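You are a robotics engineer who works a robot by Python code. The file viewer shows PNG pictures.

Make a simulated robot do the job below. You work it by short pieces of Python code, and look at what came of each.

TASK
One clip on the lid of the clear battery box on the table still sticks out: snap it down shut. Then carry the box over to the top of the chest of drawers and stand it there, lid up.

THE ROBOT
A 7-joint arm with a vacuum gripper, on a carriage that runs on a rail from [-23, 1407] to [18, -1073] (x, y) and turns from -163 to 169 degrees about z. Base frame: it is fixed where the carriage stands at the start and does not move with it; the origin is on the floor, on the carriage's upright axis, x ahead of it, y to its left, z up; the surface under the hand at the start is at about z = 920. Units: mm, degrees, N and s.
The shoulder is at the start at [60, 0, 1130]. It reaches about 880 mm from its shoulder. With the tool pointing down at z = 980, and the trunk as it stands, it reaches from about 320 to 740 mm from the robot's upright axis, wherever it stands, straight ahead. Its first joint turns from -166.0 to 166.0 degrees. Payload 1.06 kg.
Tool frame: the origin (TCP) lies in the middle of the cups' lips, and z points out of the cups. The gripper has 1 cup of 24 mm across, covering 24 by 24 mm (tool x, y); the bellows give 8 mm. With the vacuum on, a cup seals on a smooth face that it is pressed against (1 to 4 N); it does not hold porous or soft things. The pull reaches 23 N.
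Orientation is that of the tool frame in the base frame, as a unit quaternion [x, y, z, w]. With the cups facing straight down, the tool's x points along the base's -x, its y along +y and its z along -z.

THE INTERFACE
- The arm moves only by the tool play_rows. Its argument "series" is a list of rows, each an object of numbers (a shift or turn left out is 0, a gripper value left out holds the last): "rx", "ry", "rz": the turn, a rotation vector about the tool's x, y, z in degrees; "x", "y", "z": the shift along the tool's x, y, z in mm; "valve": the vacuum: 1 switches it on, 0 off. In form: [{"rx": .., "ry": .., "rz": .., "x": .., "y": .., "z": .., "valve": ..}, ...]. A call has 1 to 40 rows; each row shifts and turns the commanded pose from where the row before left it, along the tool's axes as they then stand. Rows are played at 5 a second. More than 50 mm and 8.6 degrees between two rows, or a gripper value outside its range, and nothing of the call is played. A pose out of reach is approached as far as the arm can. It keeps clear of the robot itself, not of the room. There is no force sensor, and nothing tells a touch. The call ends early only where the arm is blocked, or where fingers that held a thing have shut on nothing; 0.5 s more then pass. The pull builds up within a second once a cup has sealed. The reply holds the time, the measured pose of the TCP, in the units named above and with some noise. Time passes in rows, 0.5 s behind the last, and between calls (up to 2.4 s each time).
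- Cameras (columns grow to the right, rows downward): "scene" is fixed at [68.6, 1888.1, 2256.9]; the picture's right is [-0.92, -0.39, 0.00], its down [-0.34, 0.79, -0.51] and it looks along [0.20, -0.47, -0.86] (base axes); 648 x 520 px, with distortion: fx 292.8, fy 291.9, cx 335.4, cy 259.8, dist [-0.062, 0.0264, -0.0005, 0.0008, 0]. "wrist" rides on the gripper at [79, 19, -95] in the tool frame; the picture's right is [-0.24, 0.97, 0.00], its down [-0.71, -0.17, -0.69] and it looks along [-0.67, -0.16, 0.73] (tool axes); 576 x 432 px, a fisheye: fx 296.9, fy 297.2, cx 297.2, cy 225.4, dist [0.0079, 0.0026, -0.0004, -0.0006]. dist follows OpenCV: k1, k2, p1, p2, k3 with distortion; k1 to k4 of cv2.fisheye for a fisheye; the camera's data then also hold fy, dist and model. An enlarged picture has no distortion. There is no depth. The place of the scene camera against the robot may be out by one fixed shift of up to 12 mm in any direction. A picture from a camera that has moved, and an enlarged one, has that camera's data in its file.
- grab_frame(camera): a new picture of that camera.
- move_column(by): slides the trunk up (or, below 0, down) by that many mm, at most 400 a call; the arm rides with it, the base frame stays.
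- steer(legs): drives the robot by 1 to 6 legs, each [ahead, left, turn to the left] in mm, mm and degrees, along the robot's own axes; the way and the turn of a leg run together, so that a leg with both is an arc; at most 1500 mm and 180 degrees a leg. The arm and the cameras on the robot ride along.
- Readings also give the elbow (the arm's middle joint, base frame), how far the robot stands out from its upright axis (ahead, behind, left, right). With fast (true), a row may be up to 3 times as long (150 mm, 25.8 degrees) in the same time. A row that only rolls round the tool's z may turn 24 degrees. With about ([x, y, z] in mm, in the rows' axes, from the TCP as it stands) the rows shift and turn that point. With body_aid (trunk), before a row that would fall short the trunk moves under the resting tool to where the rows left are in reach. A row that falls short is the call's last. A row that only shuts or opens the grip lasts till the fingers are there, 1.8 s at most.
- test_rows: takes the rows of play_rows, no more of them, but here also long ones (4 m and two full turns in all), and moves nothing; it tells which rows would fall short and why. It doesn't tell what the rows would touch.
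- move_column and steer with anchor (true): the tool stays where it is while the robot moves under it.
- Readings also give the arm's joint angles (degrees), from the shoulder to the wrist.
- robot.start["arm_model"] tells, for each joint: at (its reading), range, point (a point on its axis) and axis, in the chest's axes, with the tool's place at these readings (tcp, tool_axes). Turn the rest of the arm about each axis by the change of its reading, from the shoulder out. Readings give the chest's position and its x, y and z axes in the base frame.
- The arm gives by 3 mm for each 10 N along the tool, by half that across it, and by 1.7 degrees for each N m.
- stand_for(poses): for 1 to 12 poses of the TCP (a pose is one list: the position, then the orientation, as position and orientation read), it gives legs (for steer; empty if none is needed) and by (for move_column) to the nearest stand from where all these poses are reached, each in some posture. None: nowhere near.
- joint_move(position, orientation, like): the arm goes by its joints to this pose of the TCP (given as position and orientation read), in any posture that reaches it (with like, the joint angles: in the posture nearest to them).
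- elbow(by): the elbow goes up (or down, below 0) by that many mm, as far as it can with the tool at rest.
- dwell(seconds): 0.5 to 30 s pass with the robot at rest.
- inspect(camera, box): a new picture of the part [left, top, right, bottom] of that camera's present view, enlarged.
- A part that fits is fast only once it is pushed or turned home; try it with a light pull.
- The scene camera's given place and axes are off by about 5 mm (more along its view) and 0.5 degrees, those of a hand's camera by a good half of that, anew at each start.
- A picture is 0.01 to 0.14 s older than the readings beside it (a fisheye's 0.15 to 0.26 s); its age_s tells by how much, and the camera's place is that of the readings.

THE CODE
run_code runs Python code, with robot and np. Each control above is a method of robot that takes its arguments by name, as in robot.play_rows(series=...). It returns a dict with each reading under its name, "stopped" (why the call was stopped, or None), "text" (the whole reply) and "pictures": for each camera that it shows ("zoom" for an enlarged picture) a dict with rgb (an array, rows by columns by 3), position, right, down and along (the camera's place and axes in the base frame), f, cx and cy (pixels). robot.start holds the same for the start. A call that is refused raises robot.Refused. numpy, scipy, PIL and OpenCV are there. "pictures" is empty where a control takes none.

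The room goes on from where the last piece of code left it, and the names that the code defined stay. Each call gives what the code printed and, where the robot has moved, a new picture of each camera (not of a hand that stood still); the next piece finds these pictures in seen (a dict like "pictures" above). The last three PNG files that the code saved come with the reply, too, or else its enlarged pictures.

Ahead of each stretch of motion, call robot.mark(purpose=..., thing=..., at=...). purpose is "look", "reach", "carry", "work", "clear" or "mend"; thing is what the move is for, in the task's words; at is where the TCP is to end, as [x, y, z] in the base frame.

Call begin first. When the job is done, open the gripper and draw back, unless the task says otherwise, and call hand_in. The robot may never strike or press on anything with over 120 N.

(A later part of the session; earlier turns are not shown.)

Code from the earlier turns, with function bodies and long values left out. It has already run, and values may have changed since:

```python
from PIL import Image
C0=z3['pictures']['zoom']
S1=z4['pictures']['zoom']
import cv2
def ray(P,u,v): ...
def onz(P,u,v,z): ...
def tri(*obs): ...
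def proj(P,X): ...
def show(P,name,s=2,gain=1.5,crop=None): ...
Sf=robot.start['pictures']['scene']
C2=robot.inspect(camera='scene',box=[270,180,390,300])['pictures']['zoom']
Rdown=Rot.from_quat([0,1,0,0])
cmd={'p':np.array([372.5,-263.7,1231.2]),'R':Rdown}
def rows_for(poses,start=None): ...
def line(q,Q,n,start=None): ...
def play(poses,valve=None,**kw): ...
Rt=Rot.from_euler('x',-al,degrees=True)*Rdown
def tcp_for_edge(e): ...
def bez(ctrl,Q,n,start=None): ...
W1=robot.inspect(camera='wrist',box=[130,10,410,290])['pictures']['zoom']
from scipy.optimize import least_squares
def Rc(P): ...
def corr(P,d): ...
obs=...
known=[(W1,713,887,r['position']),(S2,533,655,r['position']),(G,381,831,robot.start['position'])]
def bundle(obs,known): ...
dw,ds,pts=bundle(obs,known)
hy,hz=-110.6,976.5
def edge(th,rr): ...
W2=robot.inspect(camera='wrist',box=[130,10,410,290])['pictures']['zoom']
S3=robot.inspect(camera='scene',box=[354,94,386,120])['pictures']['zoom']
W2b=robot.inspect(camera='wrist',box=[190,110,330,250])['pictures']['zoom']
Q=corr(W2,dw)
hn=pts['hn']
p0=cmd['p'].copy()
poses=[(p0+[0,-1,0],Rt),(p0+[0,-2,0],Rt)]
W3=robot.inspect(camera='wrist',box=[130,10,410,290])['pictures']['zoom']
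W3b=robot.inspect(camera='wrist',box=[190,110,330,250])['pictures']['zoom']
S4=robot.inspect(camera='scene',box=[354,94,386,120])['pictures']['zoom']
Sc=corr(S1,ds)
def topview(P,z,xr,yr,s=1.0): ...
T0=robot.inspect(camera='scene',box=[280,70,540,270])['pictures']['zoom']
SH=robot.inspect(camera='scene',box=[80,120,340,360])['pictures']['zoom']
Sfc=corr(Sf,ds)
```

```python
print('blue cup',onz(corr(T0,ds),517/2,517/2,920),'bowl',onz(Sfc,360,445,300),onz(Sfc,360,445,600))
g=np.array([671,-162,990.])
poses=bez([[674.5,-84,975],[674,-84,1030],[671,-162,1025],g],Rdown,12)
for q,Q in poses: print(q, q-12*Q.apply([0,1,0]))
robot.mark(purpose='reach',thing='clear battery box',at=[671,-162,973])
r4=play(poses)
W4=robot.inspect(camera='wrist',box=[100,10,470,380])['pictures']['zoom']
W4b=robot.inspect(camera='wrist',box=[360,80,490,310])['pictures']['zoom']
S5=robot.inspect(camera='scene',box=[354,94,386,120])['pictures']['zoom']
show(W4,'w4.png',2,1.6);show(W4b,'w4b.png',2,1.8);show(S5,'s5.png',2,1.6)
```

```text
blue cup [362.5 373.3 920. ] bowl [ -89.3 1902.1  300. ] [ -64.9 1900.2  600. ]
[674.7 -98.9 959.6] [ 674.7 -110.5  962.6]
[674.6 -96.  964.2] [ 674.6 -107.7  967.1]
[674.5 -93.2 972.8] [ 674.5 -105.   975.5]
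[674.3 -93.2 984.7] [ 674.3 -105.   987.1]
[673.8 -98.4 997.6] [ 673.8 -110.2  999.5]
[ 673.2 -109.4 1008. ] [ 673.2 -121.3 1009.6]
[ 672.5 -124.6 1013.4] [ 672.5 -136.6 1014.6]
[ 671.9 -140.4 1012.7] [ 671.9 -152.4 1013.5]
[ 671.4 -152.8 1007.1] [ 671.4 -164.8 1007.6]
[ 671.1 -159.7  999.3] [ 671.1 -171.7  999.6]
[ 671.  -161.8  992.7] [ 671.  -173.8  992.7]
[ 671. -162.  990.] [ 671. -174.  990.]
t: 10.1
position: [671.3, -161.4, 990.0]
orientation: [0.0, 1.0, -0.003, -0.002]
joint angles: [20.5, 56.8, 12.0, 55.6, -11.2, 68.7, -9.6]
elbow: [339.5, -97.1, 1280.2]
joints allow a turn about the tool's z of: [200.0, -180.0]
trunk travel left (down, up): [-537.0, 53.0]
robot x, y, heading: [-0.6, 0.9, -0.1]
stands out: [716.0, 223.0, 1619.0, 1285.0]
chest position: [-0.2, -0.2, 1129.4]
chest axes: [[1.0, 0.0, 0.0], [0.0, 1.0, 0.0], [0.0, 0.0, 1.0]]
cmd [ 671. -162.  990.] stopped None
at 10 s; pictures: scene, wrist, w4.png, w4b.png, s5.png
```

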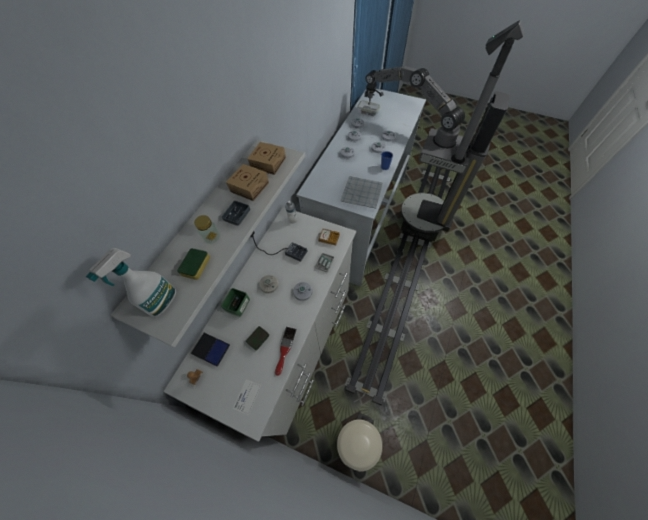

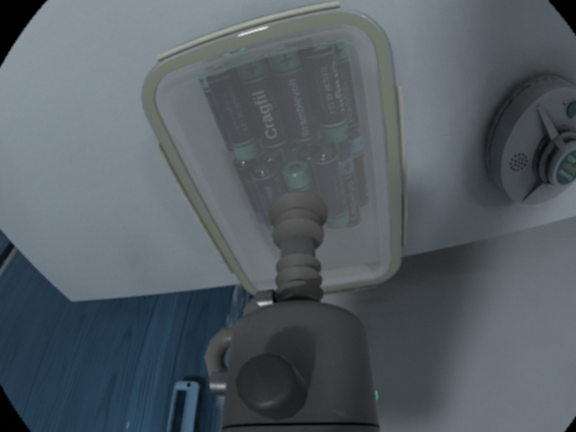

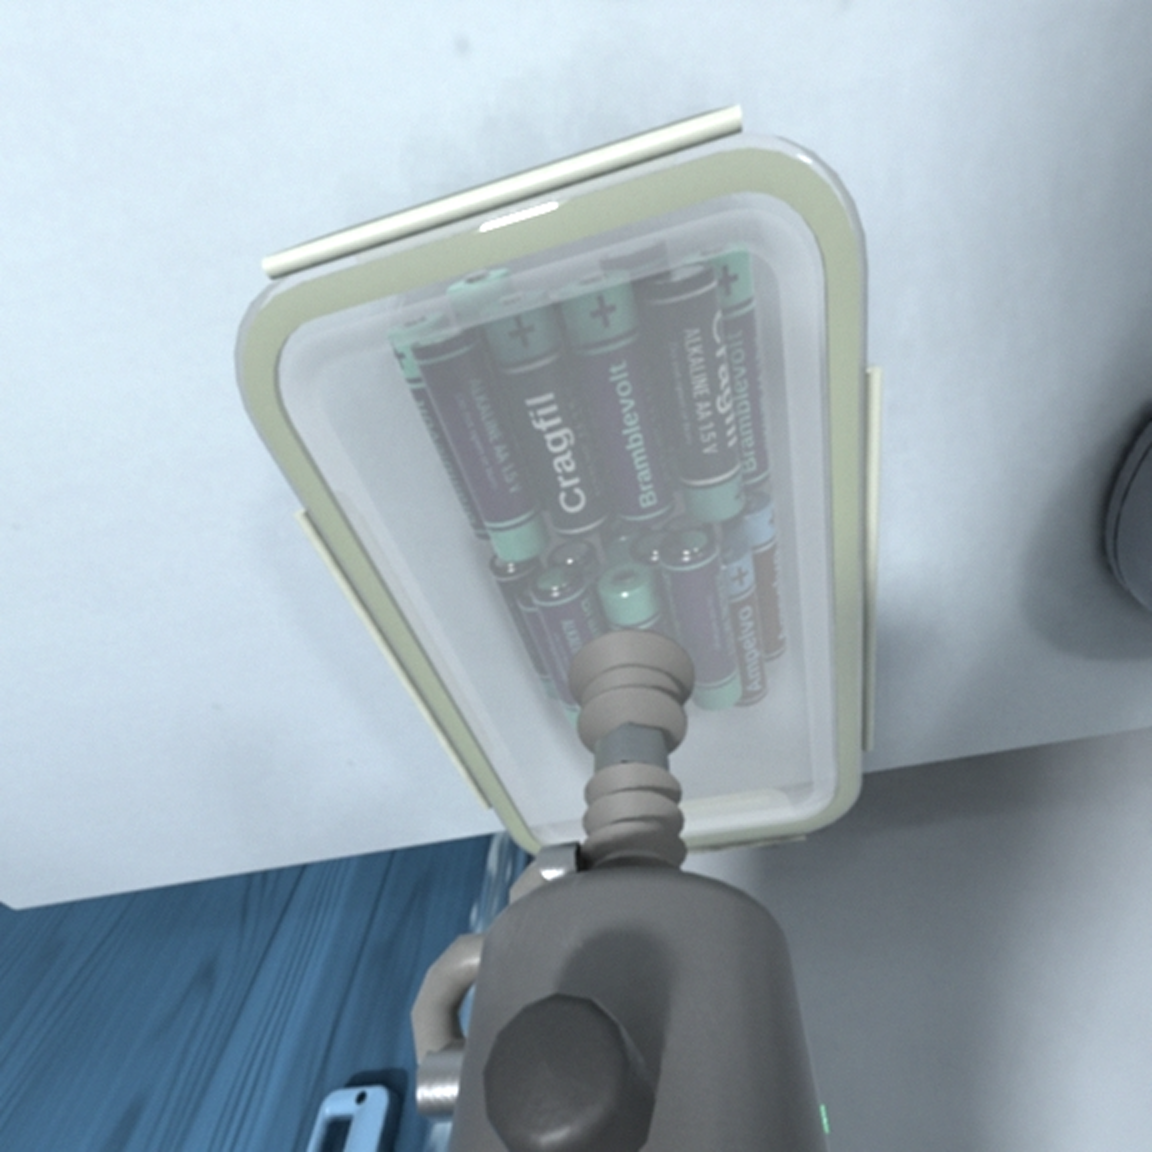

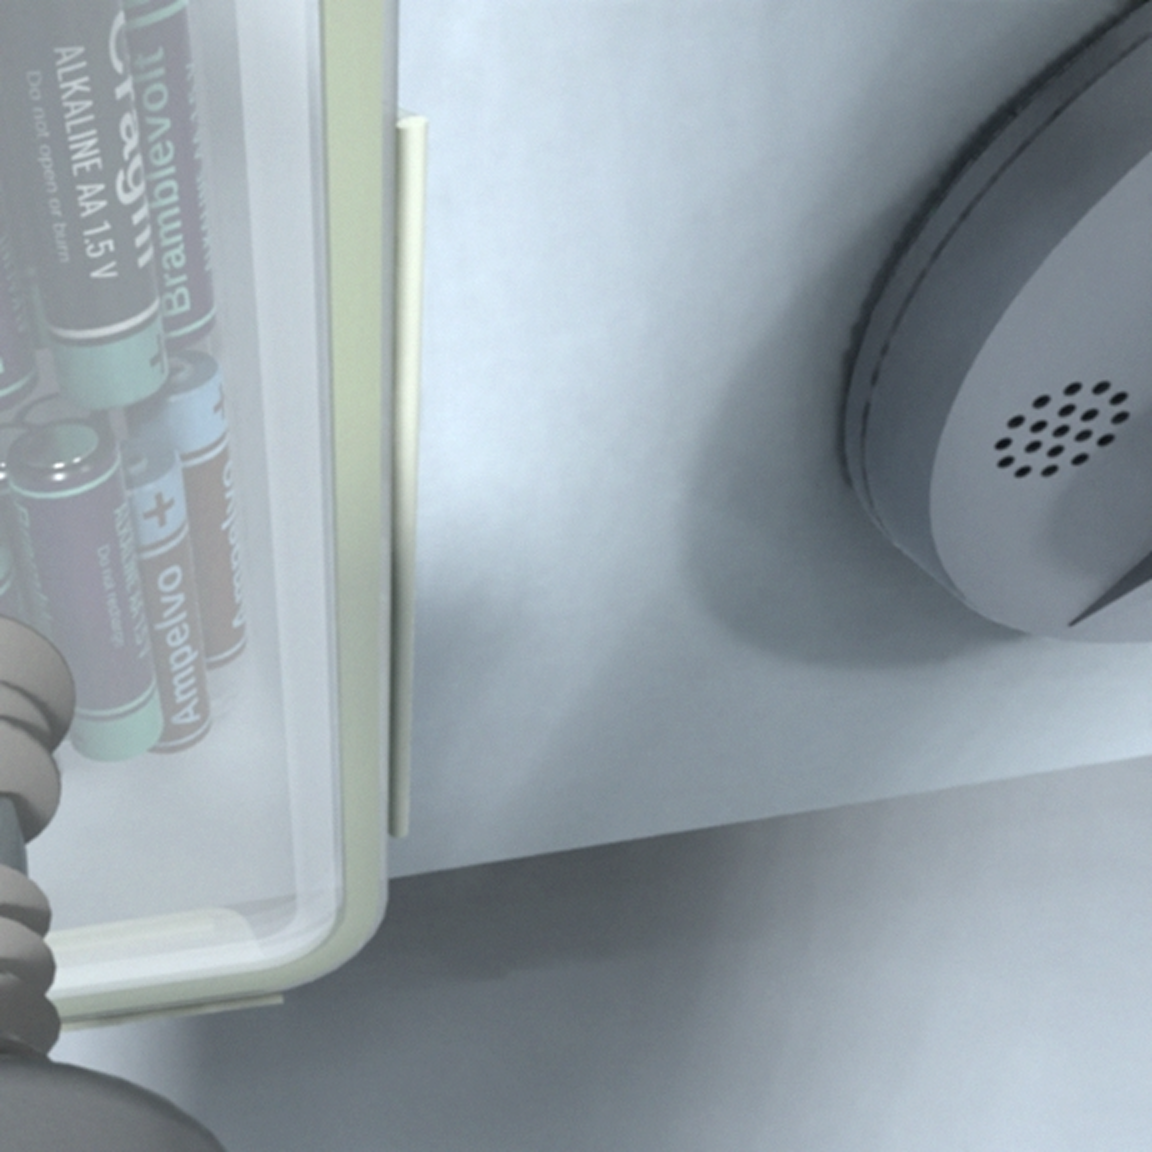

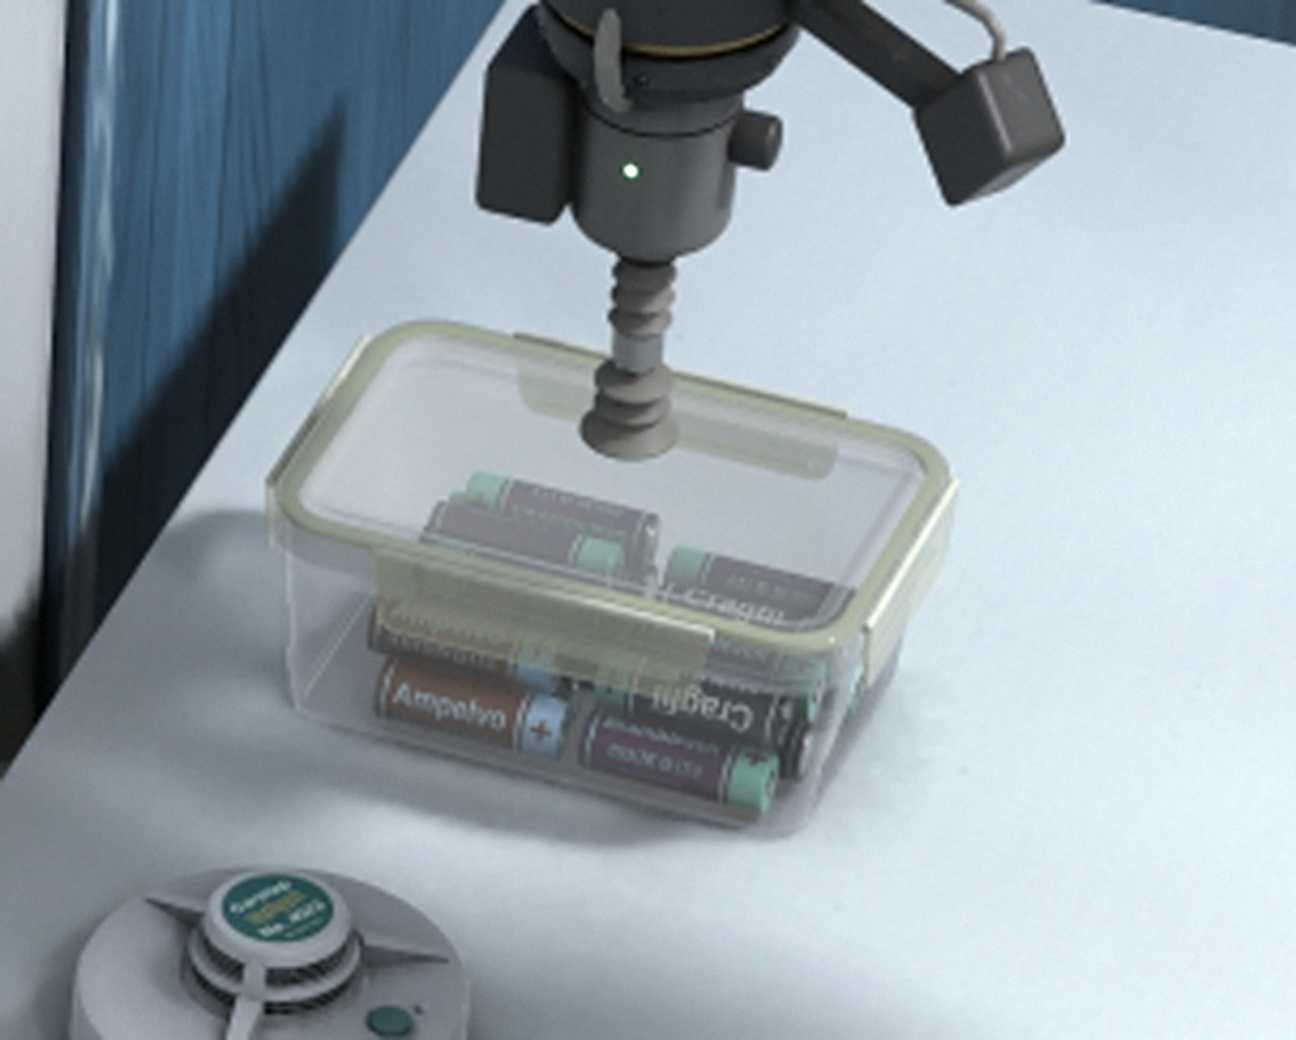

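```python
def fitcam(P,ob):
    Q=corr(P,dw)
    def res(d): return np.concatenate([d[:3]/2,d[3:]/0.3]+[(proj(corr(Q,d),pts[n])[0]-[u/2,v/2])/1.5 for n,u,v in ob])
    s=least_squares(res,np.zeros(6)); print(np.round(s.x,2).tolist(),s.fun[6:]); return corr(Q,s.x)
Q=fitcam(W2,[('hn',418,673),('n+',37,303),('sp1',28,75),('sp2',552,12),('mf',195,1115)])
def yz_dir(Q,u,v):
    o,d=ray(Q,u/2,v/2); return o,d
# closed opposite clip: length, if it hangs at 90 degrees
for u,v in [(10,778),(225,1012)]:
    o,d=yz_dir(Q,u,v); X=o+d*((-212.6+0.8-o[1])/d[1]); print('opposite tip',X,hz-X[2])
o,d=yz_dir(Q,146,260); X=o+d*((-127.8-3-o[1])/d[1]); print('near clip tip',X,hz-X[2])
for u,v in [(527,645),(567,738),(618,862)]:
    o,d=yz_dir(Q,u,v); X=o+d*((hy+0.8-o[1])/d[1]); print('this tip at 90',X,hz-X[2])
    for L in (19,19.5,20):
        f=lambda th:[ (hy+L*np.cos(th[0])+.8*np.sin(th[0])-o[1])*d[2]-(hz-L*np.sin(th[0])+.8*np.cos(th[0])-o[2])*d[1]]
        print('  L',L,np.degrees(least_squares(f,[1.5]).x))
Q4=corr(W4,dw)
for n,u,v in [('hn',874,369),('hf',867,749),('n+',741,119),('n-',267,269),('mn',301,513),('mf',489,806)]:
    print(n,onz(Q4,u/2,v/2,976.5),pts[n])
print(robot.test_rows(series=rows_for([(np.array([671,-162,972.]),Rdown),(np.array([671,-162,1020.]),Rdown),(np.array([545,100,1070.]),Rdown),(np.array([612,200,1000.]),Rdown),(np.array([612,200,890.]),Rdown)]))['text'])
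```

```text
[1.5, -0.39, 2.2, -0.07, 0.19, 0.03] [-0.5  0.2  0.4 -0.3  0.1 -0.2 -0.2  0.1  0.5  0.2]
opposite tip [ 650.2 -211.8  958. ] 18.48621621183088
opposite tip [ 709.7 -211.8  958. ] 18.47972277574786
near clip tip [ 595.3 -130.8  960. ] 16.51549176913454
this tip at 90 [ 637.4 -109.8  957.4] 19.13294401204371
  L 19 [89.7]
  L 19.5 [90.7]
  L 20 [91.6]
this tip at 90 [ 650.6 -109.8  956.8] 19.706073024167495
  L 19 [88.6]
  L 19.5 [89.6]
  L 20 [90.5]
this tip at 90 [ 671.8 -109.8  956.4] 20.064821826298953
  L 19 [87.9]
  L 19.5 [88.9]
  L 20 [89.9]
hn [ 629.7 -111.5  976.5] [ 630.  -110.8  976.3]
hf [ 722.1 -111.3  976.5] [ 720.5 -110.4  976.9]
n+ [ 595.1 -128.8  976.5] [ 595.8 -127.8  976.4]
n- [ 595.  -198.2  976.5] [ 596.1 -195.8  976.4]
mn [ 630.1 -215.4  976.5] [ 630.9 -216.2  973.7]
mf [ 721.4 -215.   976.5] [ 720.  -212.6  976.6]
every row is in reach
at 10 s; pictures: scene, wrist
```

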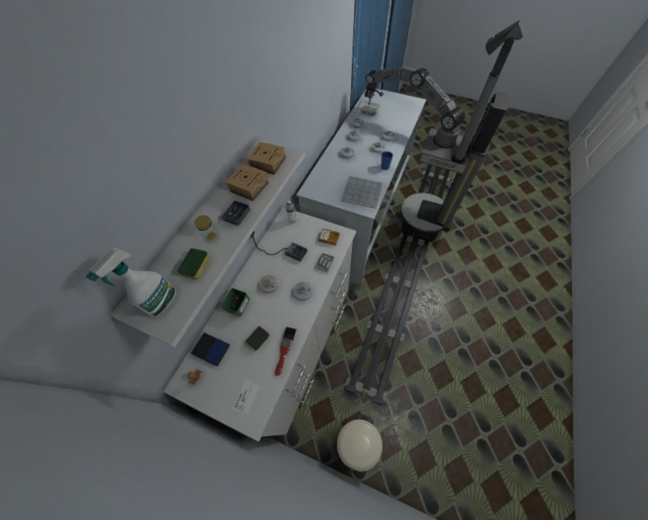

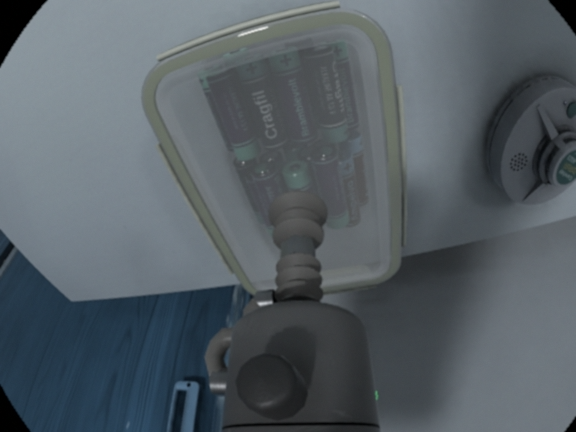

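```python
robot.mark(purpose='reach',thing='clear battery box',at=[671,-163,973])
poses=[(np.array([671,y,z]),Rdown) for y,z in [(-162.5,986),(-163,980.5),(-163,976),(-163,973),(-163,973),(-163,973)]]
r5=play(poses,valve={2:1})
W5=robot.inspect(camera='wrist',box=[100,10,470,380])['pictures']['zoom']
S6=robot.inspect(camera='scene',box=[354,94,386,120])['pictures']['zoom']
show(W5,'w5.png',2,1.6);show(S6,'s6.png',2,1.6)
```

```text
t: 11.3
position: [670.7, -162.3, 973.6]
orientation: [0.0, 1.0, -0.001, 0.002]
joint angles: [20.7, 57.7, 12.0, 56.8, -11.1, 66.2, -9.6]
elbow: [339.8, -100.8, 1277.4]
joints allow a turn about the tool's z of: [200.0, -180.0]
trunk travel left (down, up): [-537.0, 53.0]
robot x, y, heading: [-0.6, 0.9, -0.1]
stands out: [715.0, 223.0, 1619.0, 1285.0]
chest position: [-0.3, -0.1, 1129.5]
chest axes: [[1.0, 0.0, 0.0001], [0.0, 1.0, -0.0001], [-0.0001, 0.0001, 1.0]]
cmd [ 671. -163.  973.] stopped None
at 11 s; pictures: scene, wrist, w5.png, s6.png
```

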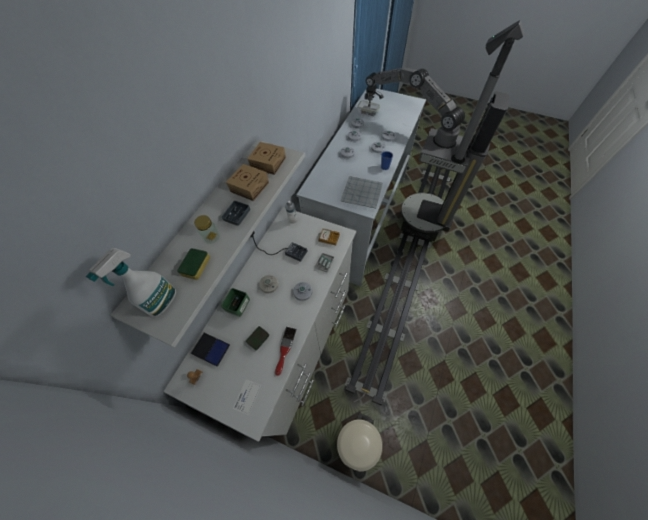

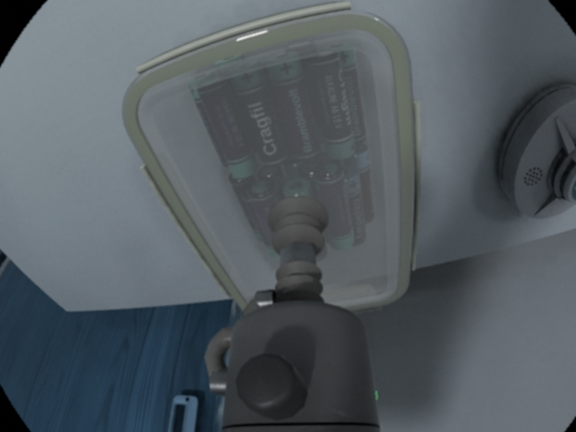

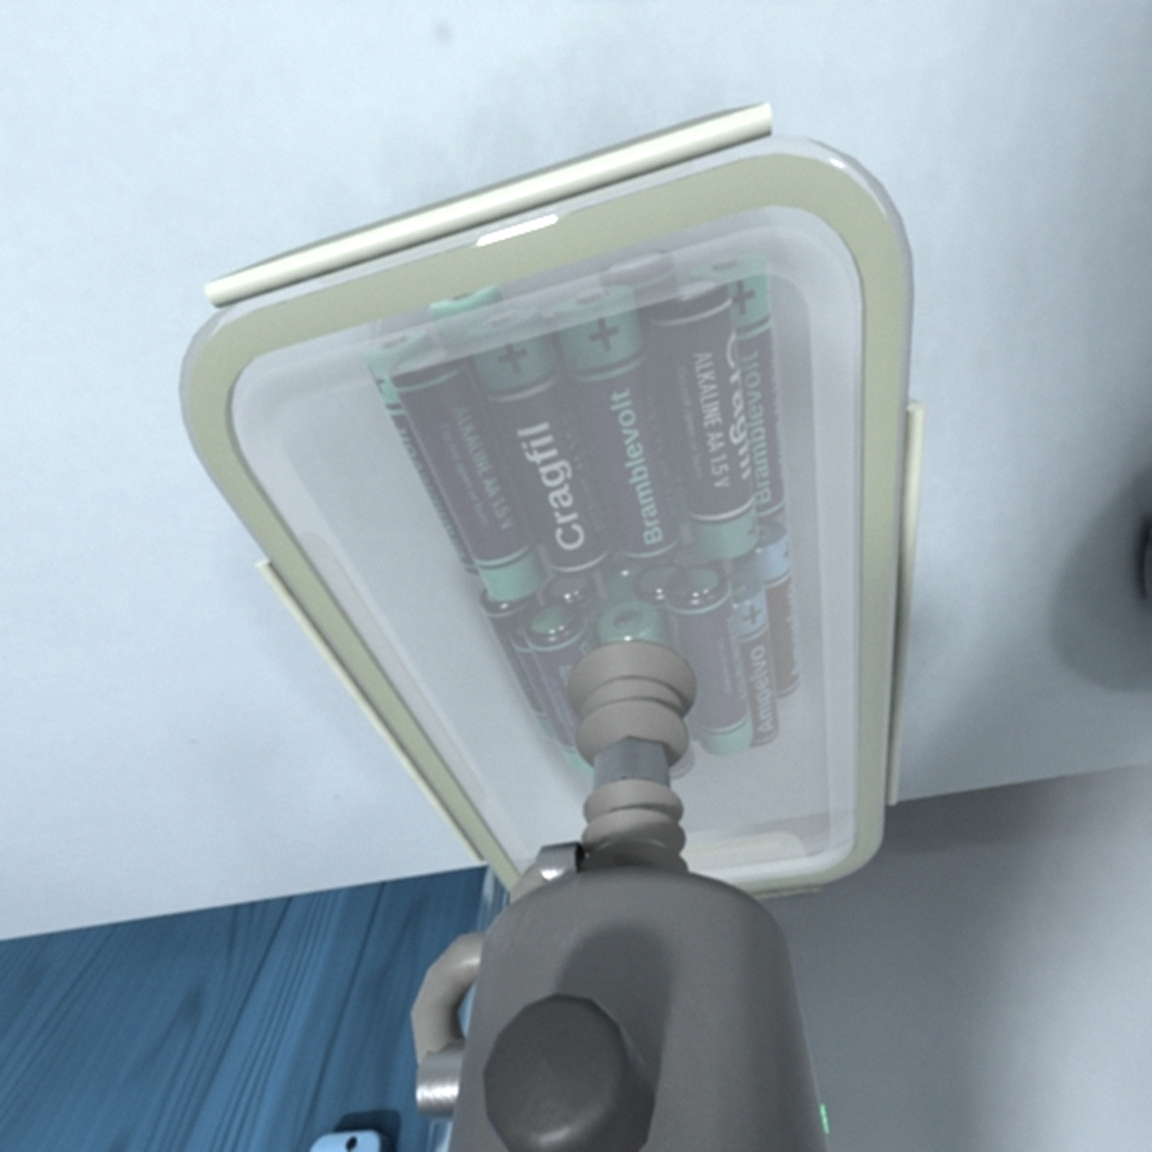

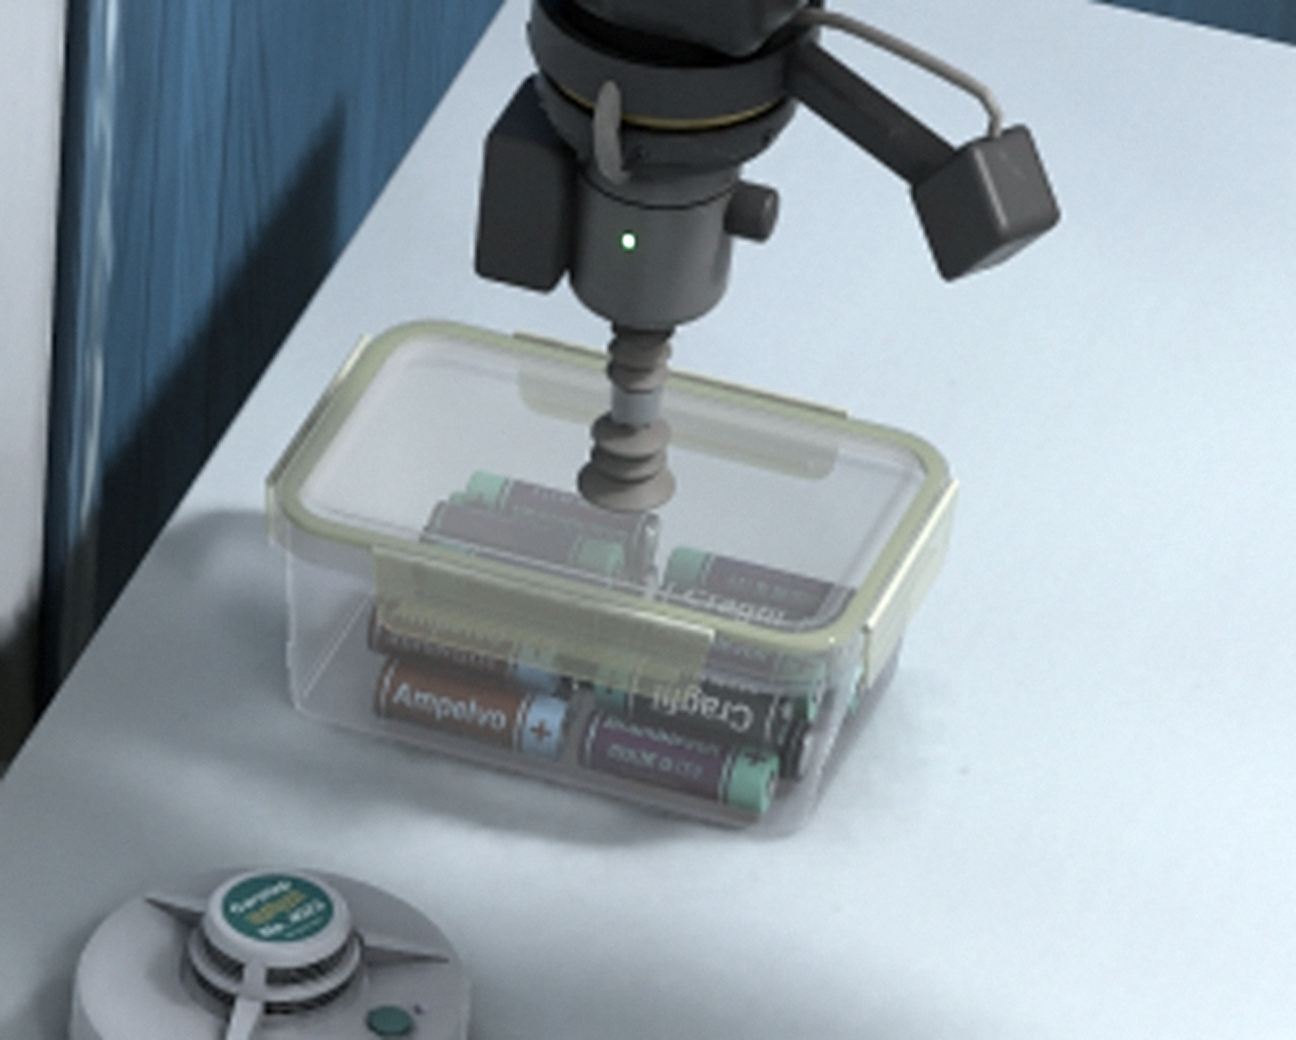

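```python
robot.mark(purpose='carry',thing='clear battery box',at=[586,1535,906])
poses=[(np.array([671,-163,z]),Rdown) for z in (974.5,978,984,992,999,1003)]
r6=play(poses)
W6=robot.inspect(camera='wrist',box=[100,10,470,380])['pictures']['zoom']
S7=robot.inspect(camera='scene',box=[354,94,386,120])['pictures']['zoom']
show(W6,'w6.png',2,1.6);show(S7,'s7.png',2,1.6)
```

```text
t: 12.9
position: [671.7, -163.0, 1002.7]
orientation: [0.001, 1.0, 0.001, 0.001]
joint angles: [21.6, 56.0, 14.2, 55.3, -12.5, 69.9, -9.1]
elbow: [337.0, -98.9, 1283.5]
joints allow a turn about the tool's z of: [200.0, -180.0]
trunk travel left (down, up): [-537.0, 53.0]
robot x, y, heading: [-0.6, 0.9, -0.1]
stands out: [715.0, 223.0, 1619.0, 1285.0]
chest position: [0.3, 1.1, 1130.4]
chest axes: [[1.0, 0.0, -0.0004], [0.0, 1.0, 0.0], [0.0004, 0.0, 1.0]]
cmd [ 671. -163. 1003.] stopped None
at 13 s; pictures: scene, wrist, w6.png, s7.png
```

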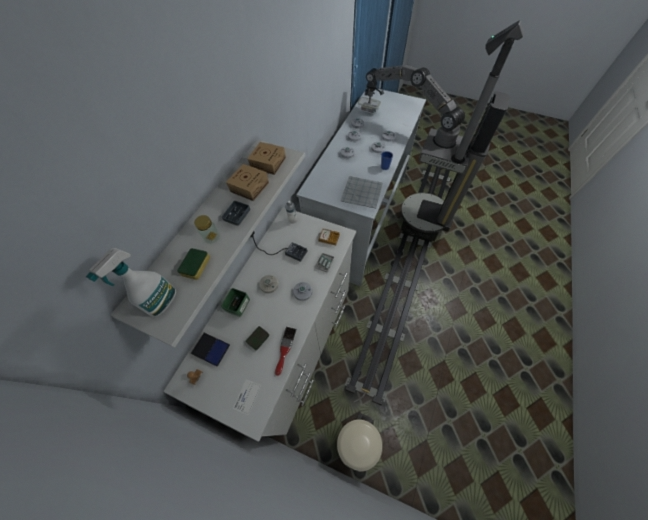

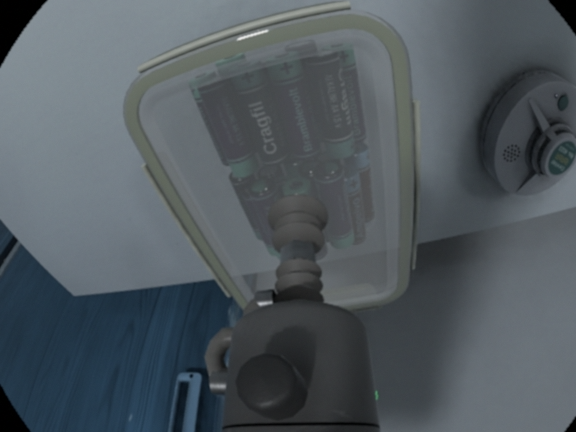

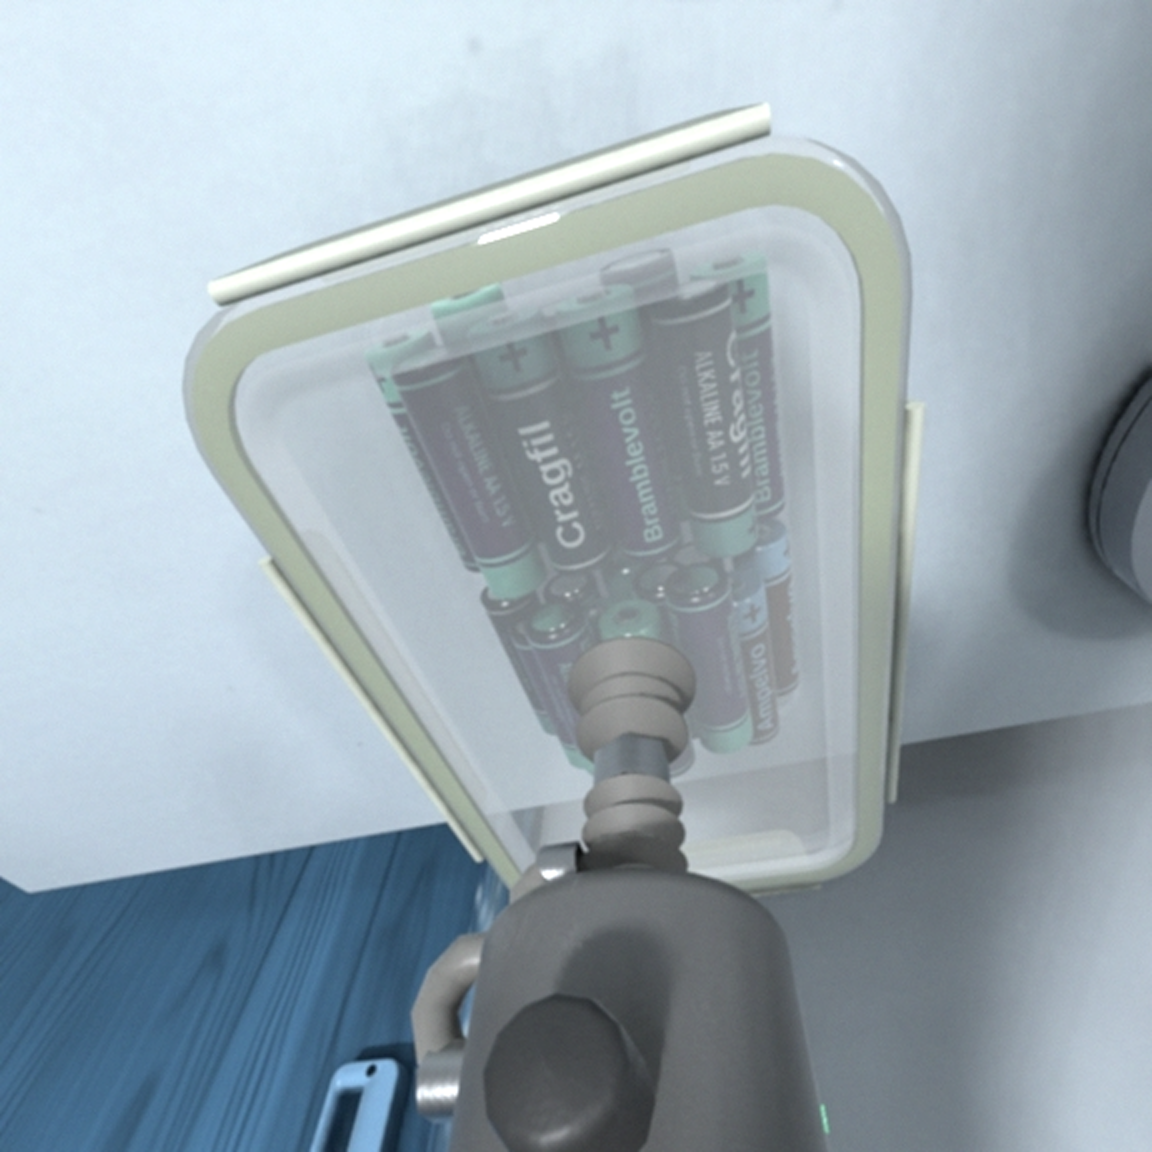

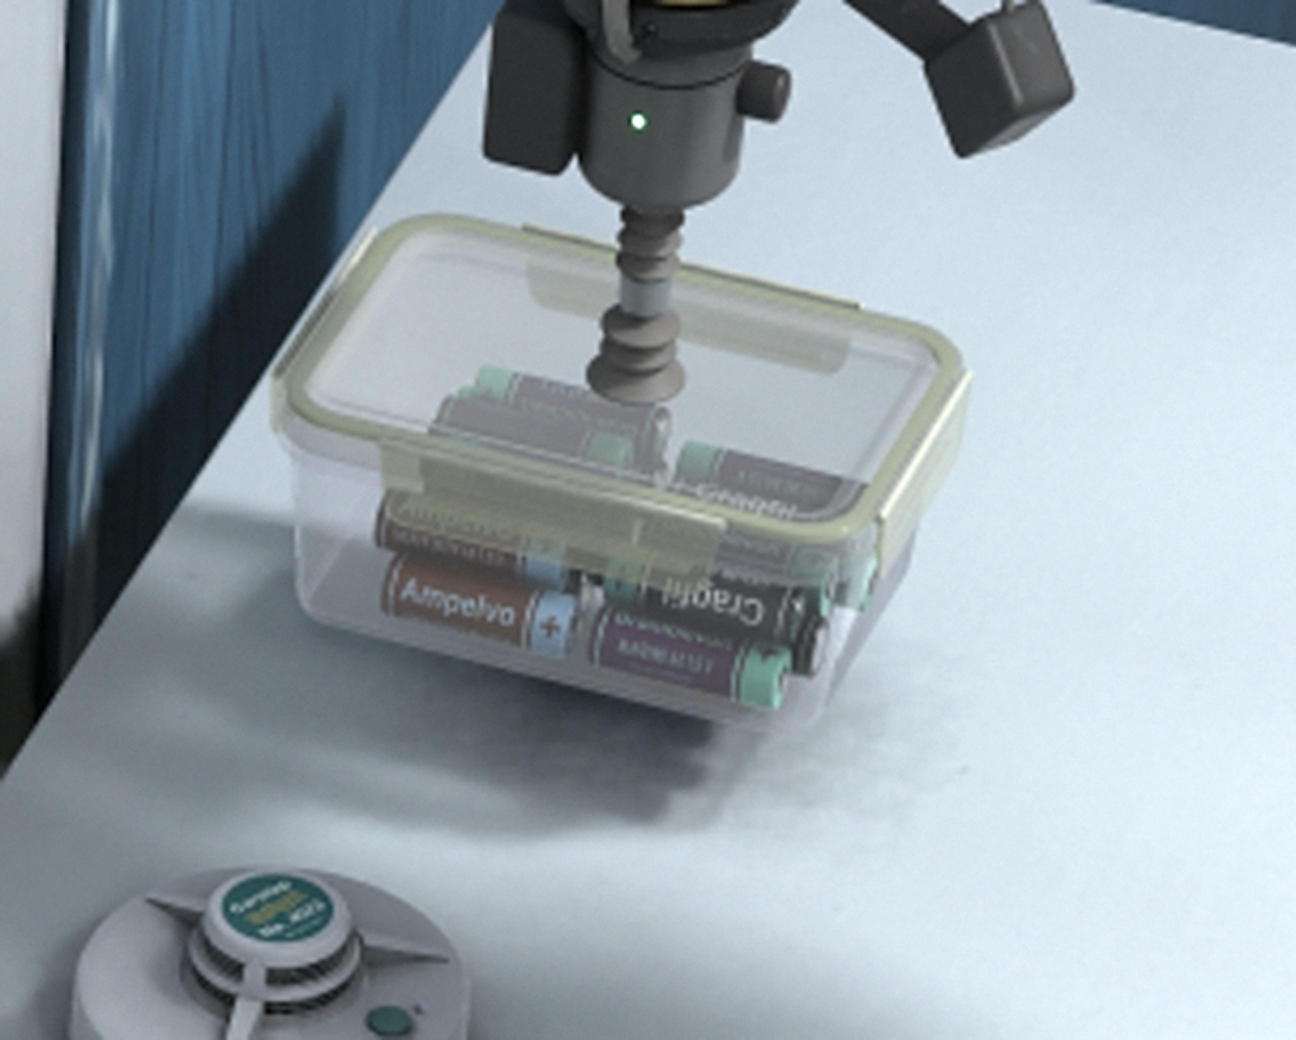

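```python
poses=bez([[665,-160,1085],[575,-20,1070],[555,160,1070]],Rdown,16)
r7=play(poses)
Fa=robot.grab_frame(camera='wrist')['pictures']['wrist']
a=Fa['rgb'][40:190,200:360].astype(float).mean(2); b=r6['pictures']['wrist']['rgb'][40:190,200:360].astype(float).mean(2) if 'wrist' in r6['pictures'] else seen['wrist']['rgb'][40:190,200:360].astype(float).mean(2)
c=np.corrcoef(a.ravel(),b.ravel())[0,1]; print('same view of box',c)
if r7['stopped'] is None and c>0.6:
    r8=robot.steer(legs=[[-25,1375,0]]); print(r8['text'])
```

```text
t: 16.5
position: [556.4, 159.3, 1069.1]
orientation: [0.001, 1.0, 0.0, 0.001]
joint angles: [-4.2, 30.7, 18.7, 88.6, -10.8, 62.3, 25.6]
elbow: [256.6, 26.6, 1396.9]
joints allow a turn about the tool's z of: [160.0, -230.0]
trunk travel left (down, up): [-537.0, 53.0]
robot x, y, heading: [-0.6, 0.9, -0.1]
stands out: [608.0, 223.0, 1619.0, 1285.0]
chest position: [0.2, 1.1, 1130.4]
chest axes: [[1.0, 0.0, -0.0003], [0.0, 1.0, 0.0], [0.0003, 0.0, 1.0]]
cmd [ 555.  160. 1070.] stopped None
same view of box 0.8166728092791741
t: 23.5
position: [533.8, 1508.3, 1070.3]
orientation: [0.003, 1.0, -0.001, 0.001]
joint angles: [-4.2, 30.7, 18.7, 88.7, -10.8, 62.3, 25.6]
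elbow: [237.3, 1376.3, 1394.6]
trunk travel left (down, up): [-537.0, 53.0]
robot x, y, heading: [-22.5, 1349.2, -0.3]
stands out: [608.0, 223.0, 268.0, 2636.0]
chest position: [-21.9, 1351.5, 1129.7]
chest axes: [[1.0, -0.0031, -0.0006], [0.0031, 1.0, -0.0001], [0.0006, 0.0001, 1.0]]
at 23 s; pictures: scene, wrist
```

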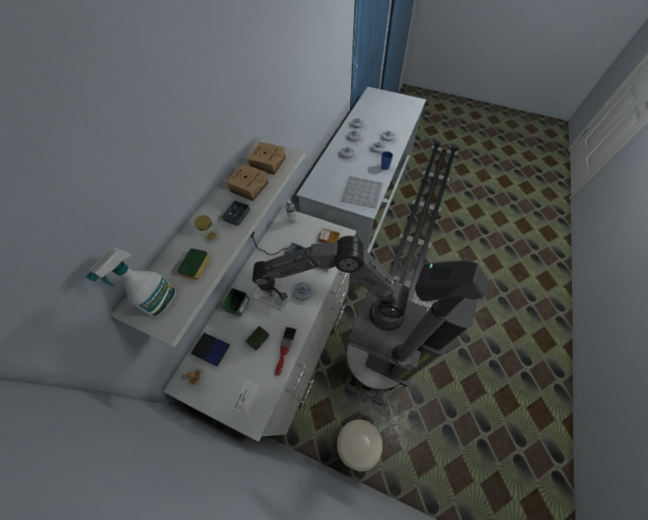

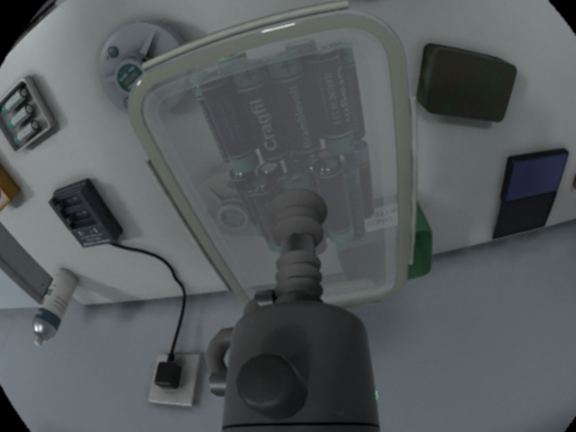

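```python
Fb=robot.grab_frame(camera='wrist')['pictures']['wrist']
W7=robot.inspect(camera='wrist',box=[410,130,576,290])['pictures']['zoom']
S8=robot.inspect(camera='scene',box=[185,260,325,372])['pictures']['zoom']
show(Fb,'fb.png',2,1.8);show(W7,'w7.png',2,1.8);show(S8,'s8.png',2,1.8)
```

```text
at 23 s; pictures: fb.png, w7.png, s8.png
```

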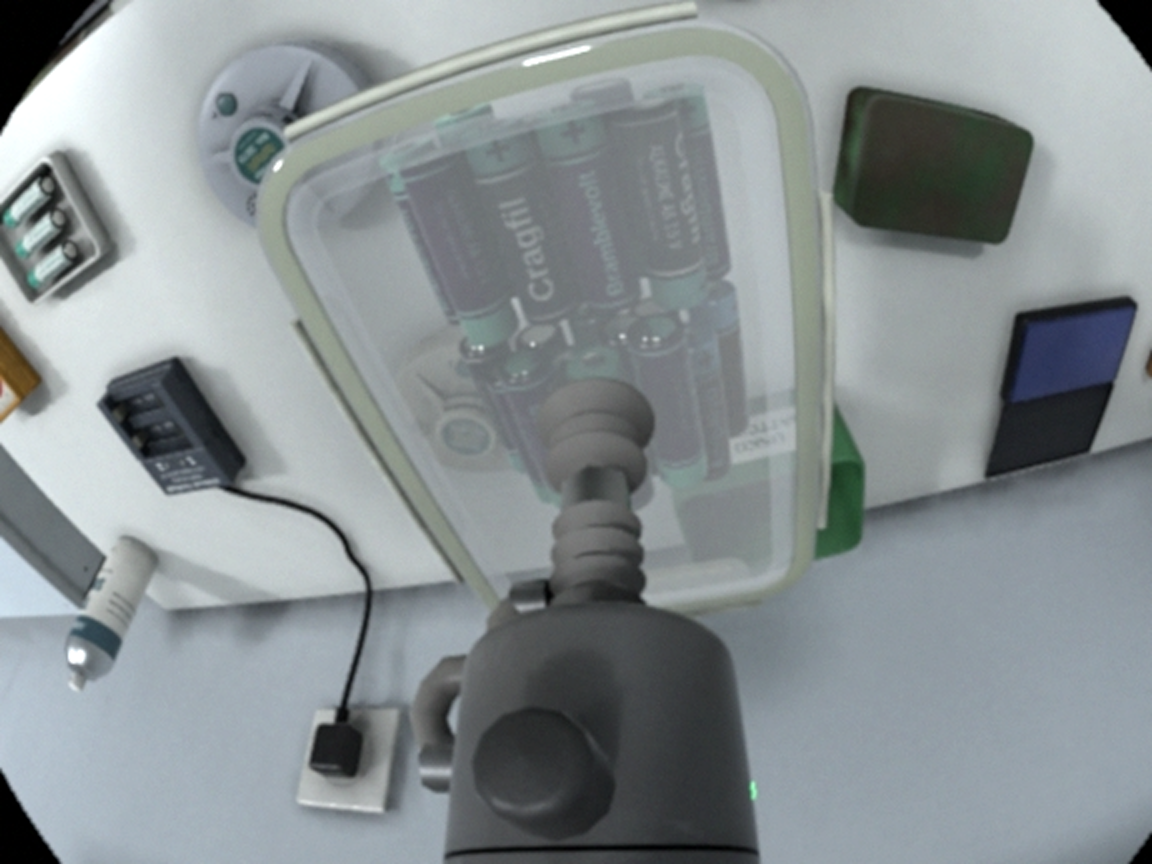

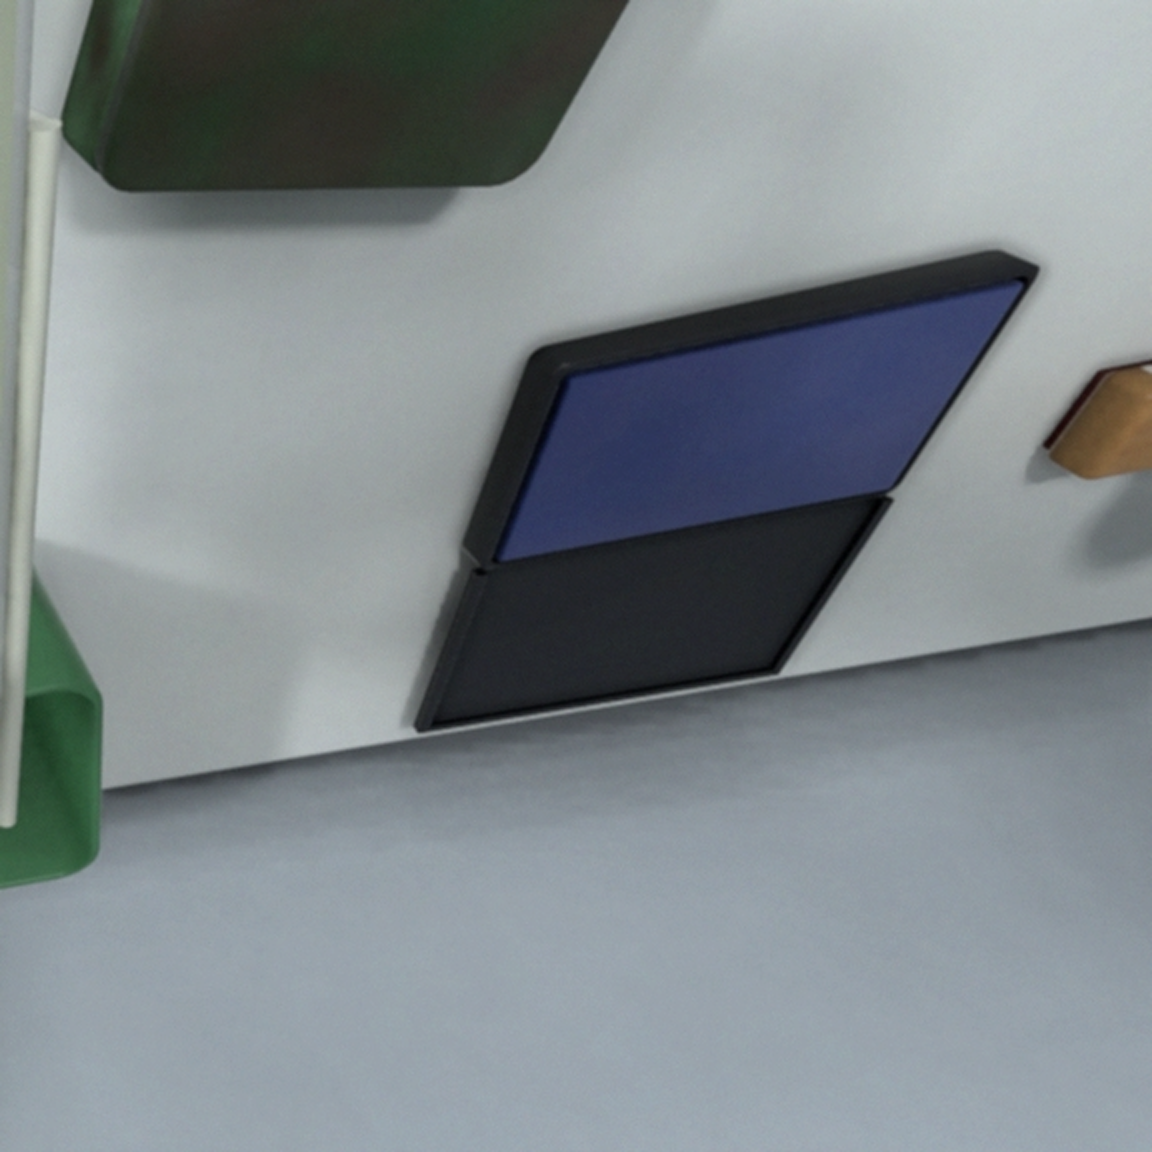

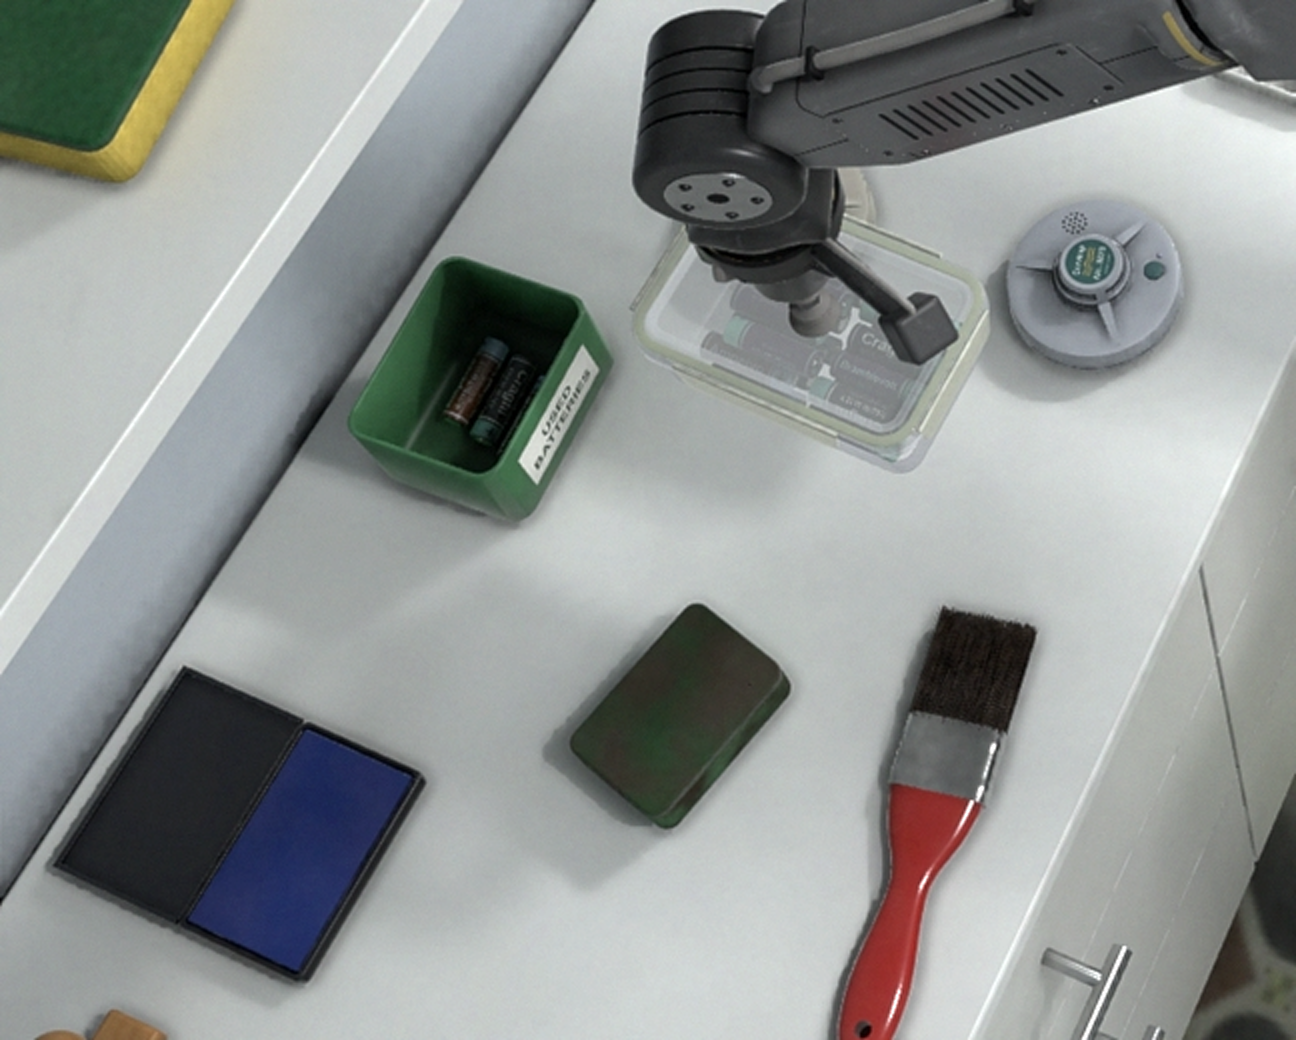

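```python
obs2=dict(obs); obs2['mn']=[(W1,55,597),(S1,848,412),(W4,301,513)]
for n,u,v in [('hn',874,369),('hf',867,749),('n+',741,119),('n-',267,269),('mf',489,806),('sp1',462,44)]: obs2[n]=obs[n]+[(W4,u,v)]
obs2.update({'pad_bot':[(W7,535,348),(S8,427,779)],'pad_bot2':[(W7,1000,249),(S8,305,984)],'blue1':[(W7,568,377),(S8,413,776)],'blue2':[(W7,1024,280),(S8,298,971)],
'blue3':[(W7,499,560),(S8,308,729)],'lid1':[(W7,428,730),(S8,185,667)],'lid2':[(W7,778,673),(S8,54,864)],
'corner':[(Fb,166,610),(C2,243,238)],'btn':[(Fb,226,103),(S8,1155,270)],'dtop':[(Fb,260,155),(S8,1091,261)],'can':[(Fb,75,686),(C2,297,187)],'d2top':[(Fb,466,436),(C2,108,880)]})
known2=known+[(S8,817,314,r8['position']),(S5,630,432,r4['position']),(W4,632,675,r4['position'])]
dw2,ds2,pts2=bundle(obs2,known2)
```

```text
cost 30.118496603565738 [-3.01, 0.15, -1.16, 0.27, 0.24, 0.14, 2.38, -6.81, 8.07, -0.16, -0.02, -0.09]
hn [ 630.5 -111.8  974.8]
hf [ 720.7 -112.1  975.8]
tipn [633.6 -93.8 970.6]
n+ [ 596.2 -128.9  975. ]
n- [ 595.6 -197.3  975.9]
f+ [ 755.3 -129.   975. ]
f- [ 755.  -197.5  975.3]
mn [ 631.5 -217.3  972.3]
mf [ 721.1 -215.   974.6]
sp1 [ 576.2 -170.3  918.7]
sp2 [ 587.6 -102.5  918.3]
tfc [ 809.3 -521.4  915.8]
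det1 [695.9  13.8 960.2]
scr [ 393.  -133.9  919.5]
dot [317.1 -81.1 920.3]
pad_bot [ 662.5 1755.1  878.7]
pad_bot2 [ 661.5 1863.8  877.8]
blue1 [ 665.7 1757.4  890. ]
blue2 [ 663.4 1860.1  890.1]
blue3 [ 728.9 1758.5  890.7]
lid1 [ 805.4 1757.5  891.5]
lid2 [ 805.9 1866.   889.8]
corner [835.7 915.  881.9]
btn [ 437.1 1358.6  906.7]
dtop [ 467.3 1374.3  923.5]
can [ 736.   974.4 1039.4]
d2top [ 651.8 1405.4  915.7]
[-1.   0.1 -0.4  0.9  0.8  0.5  0.3 -0.8  0.9 -0.3 -0.  -0.2  0.5  0.1
 -1.5  0.  -0.5  1.5 -0.1  0.1 -0.2  1.1  0.1  0.1  0.2 -1.   0.7 -0.6
 -2.2  0.1 -3.6  0.1  0.  -0.3 -1.4 -0.4 -0.6  0.5  0.5  0.8 -0.7  0.4
  1.5 -0.5  1.4 -0.3  0.1 -1.1 -0.6 -1.5  0.1 -0.4 -0.3  0.2 -0.4 -0.1
 -0.7  0.3 -0.3  2.1  0.1  0.  -1.3  0.5 -0.7  0.2  0.4 -1.  -0.1  0.1
 -1.2 -0.8  0.5  0.7  1.1  1.8 -0.1  0.2  0.1 -0.1  0.3  0.3  0.3 -0.9
  1.5 -1.3 -0.4  1.8  0.6  0.7  0.1  0.1  0.   0.3  0.2  0.1  0.   0.3
  0.3  0.1 -0.   0.1  0.2  0.2  0.   0.1  0.2  0.2  0.  -0.1 -0.2 -0.2
  0.  -0.1 -0.1 -0.1  0.1 -0.2 -0.3 -0.4 -0.1  0.2  0.2  0.4 -0.   0.1
  0.1  0.2 -0.1 -0.1 -0.1 -0.   0.1 -0.1 -0.1 -0.2  0.  -0.1 -0.  -0.1
  0.4  0.2  0.3  0.   1.9 -0.   1.  -1.1  0.7  0.2 -0.  -3.   0.9 -0.8
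 -0.7 -0.1  0.6  0.1  0.6 -0.4]
at 23 s; pictures: none, as the robot has not moved
```

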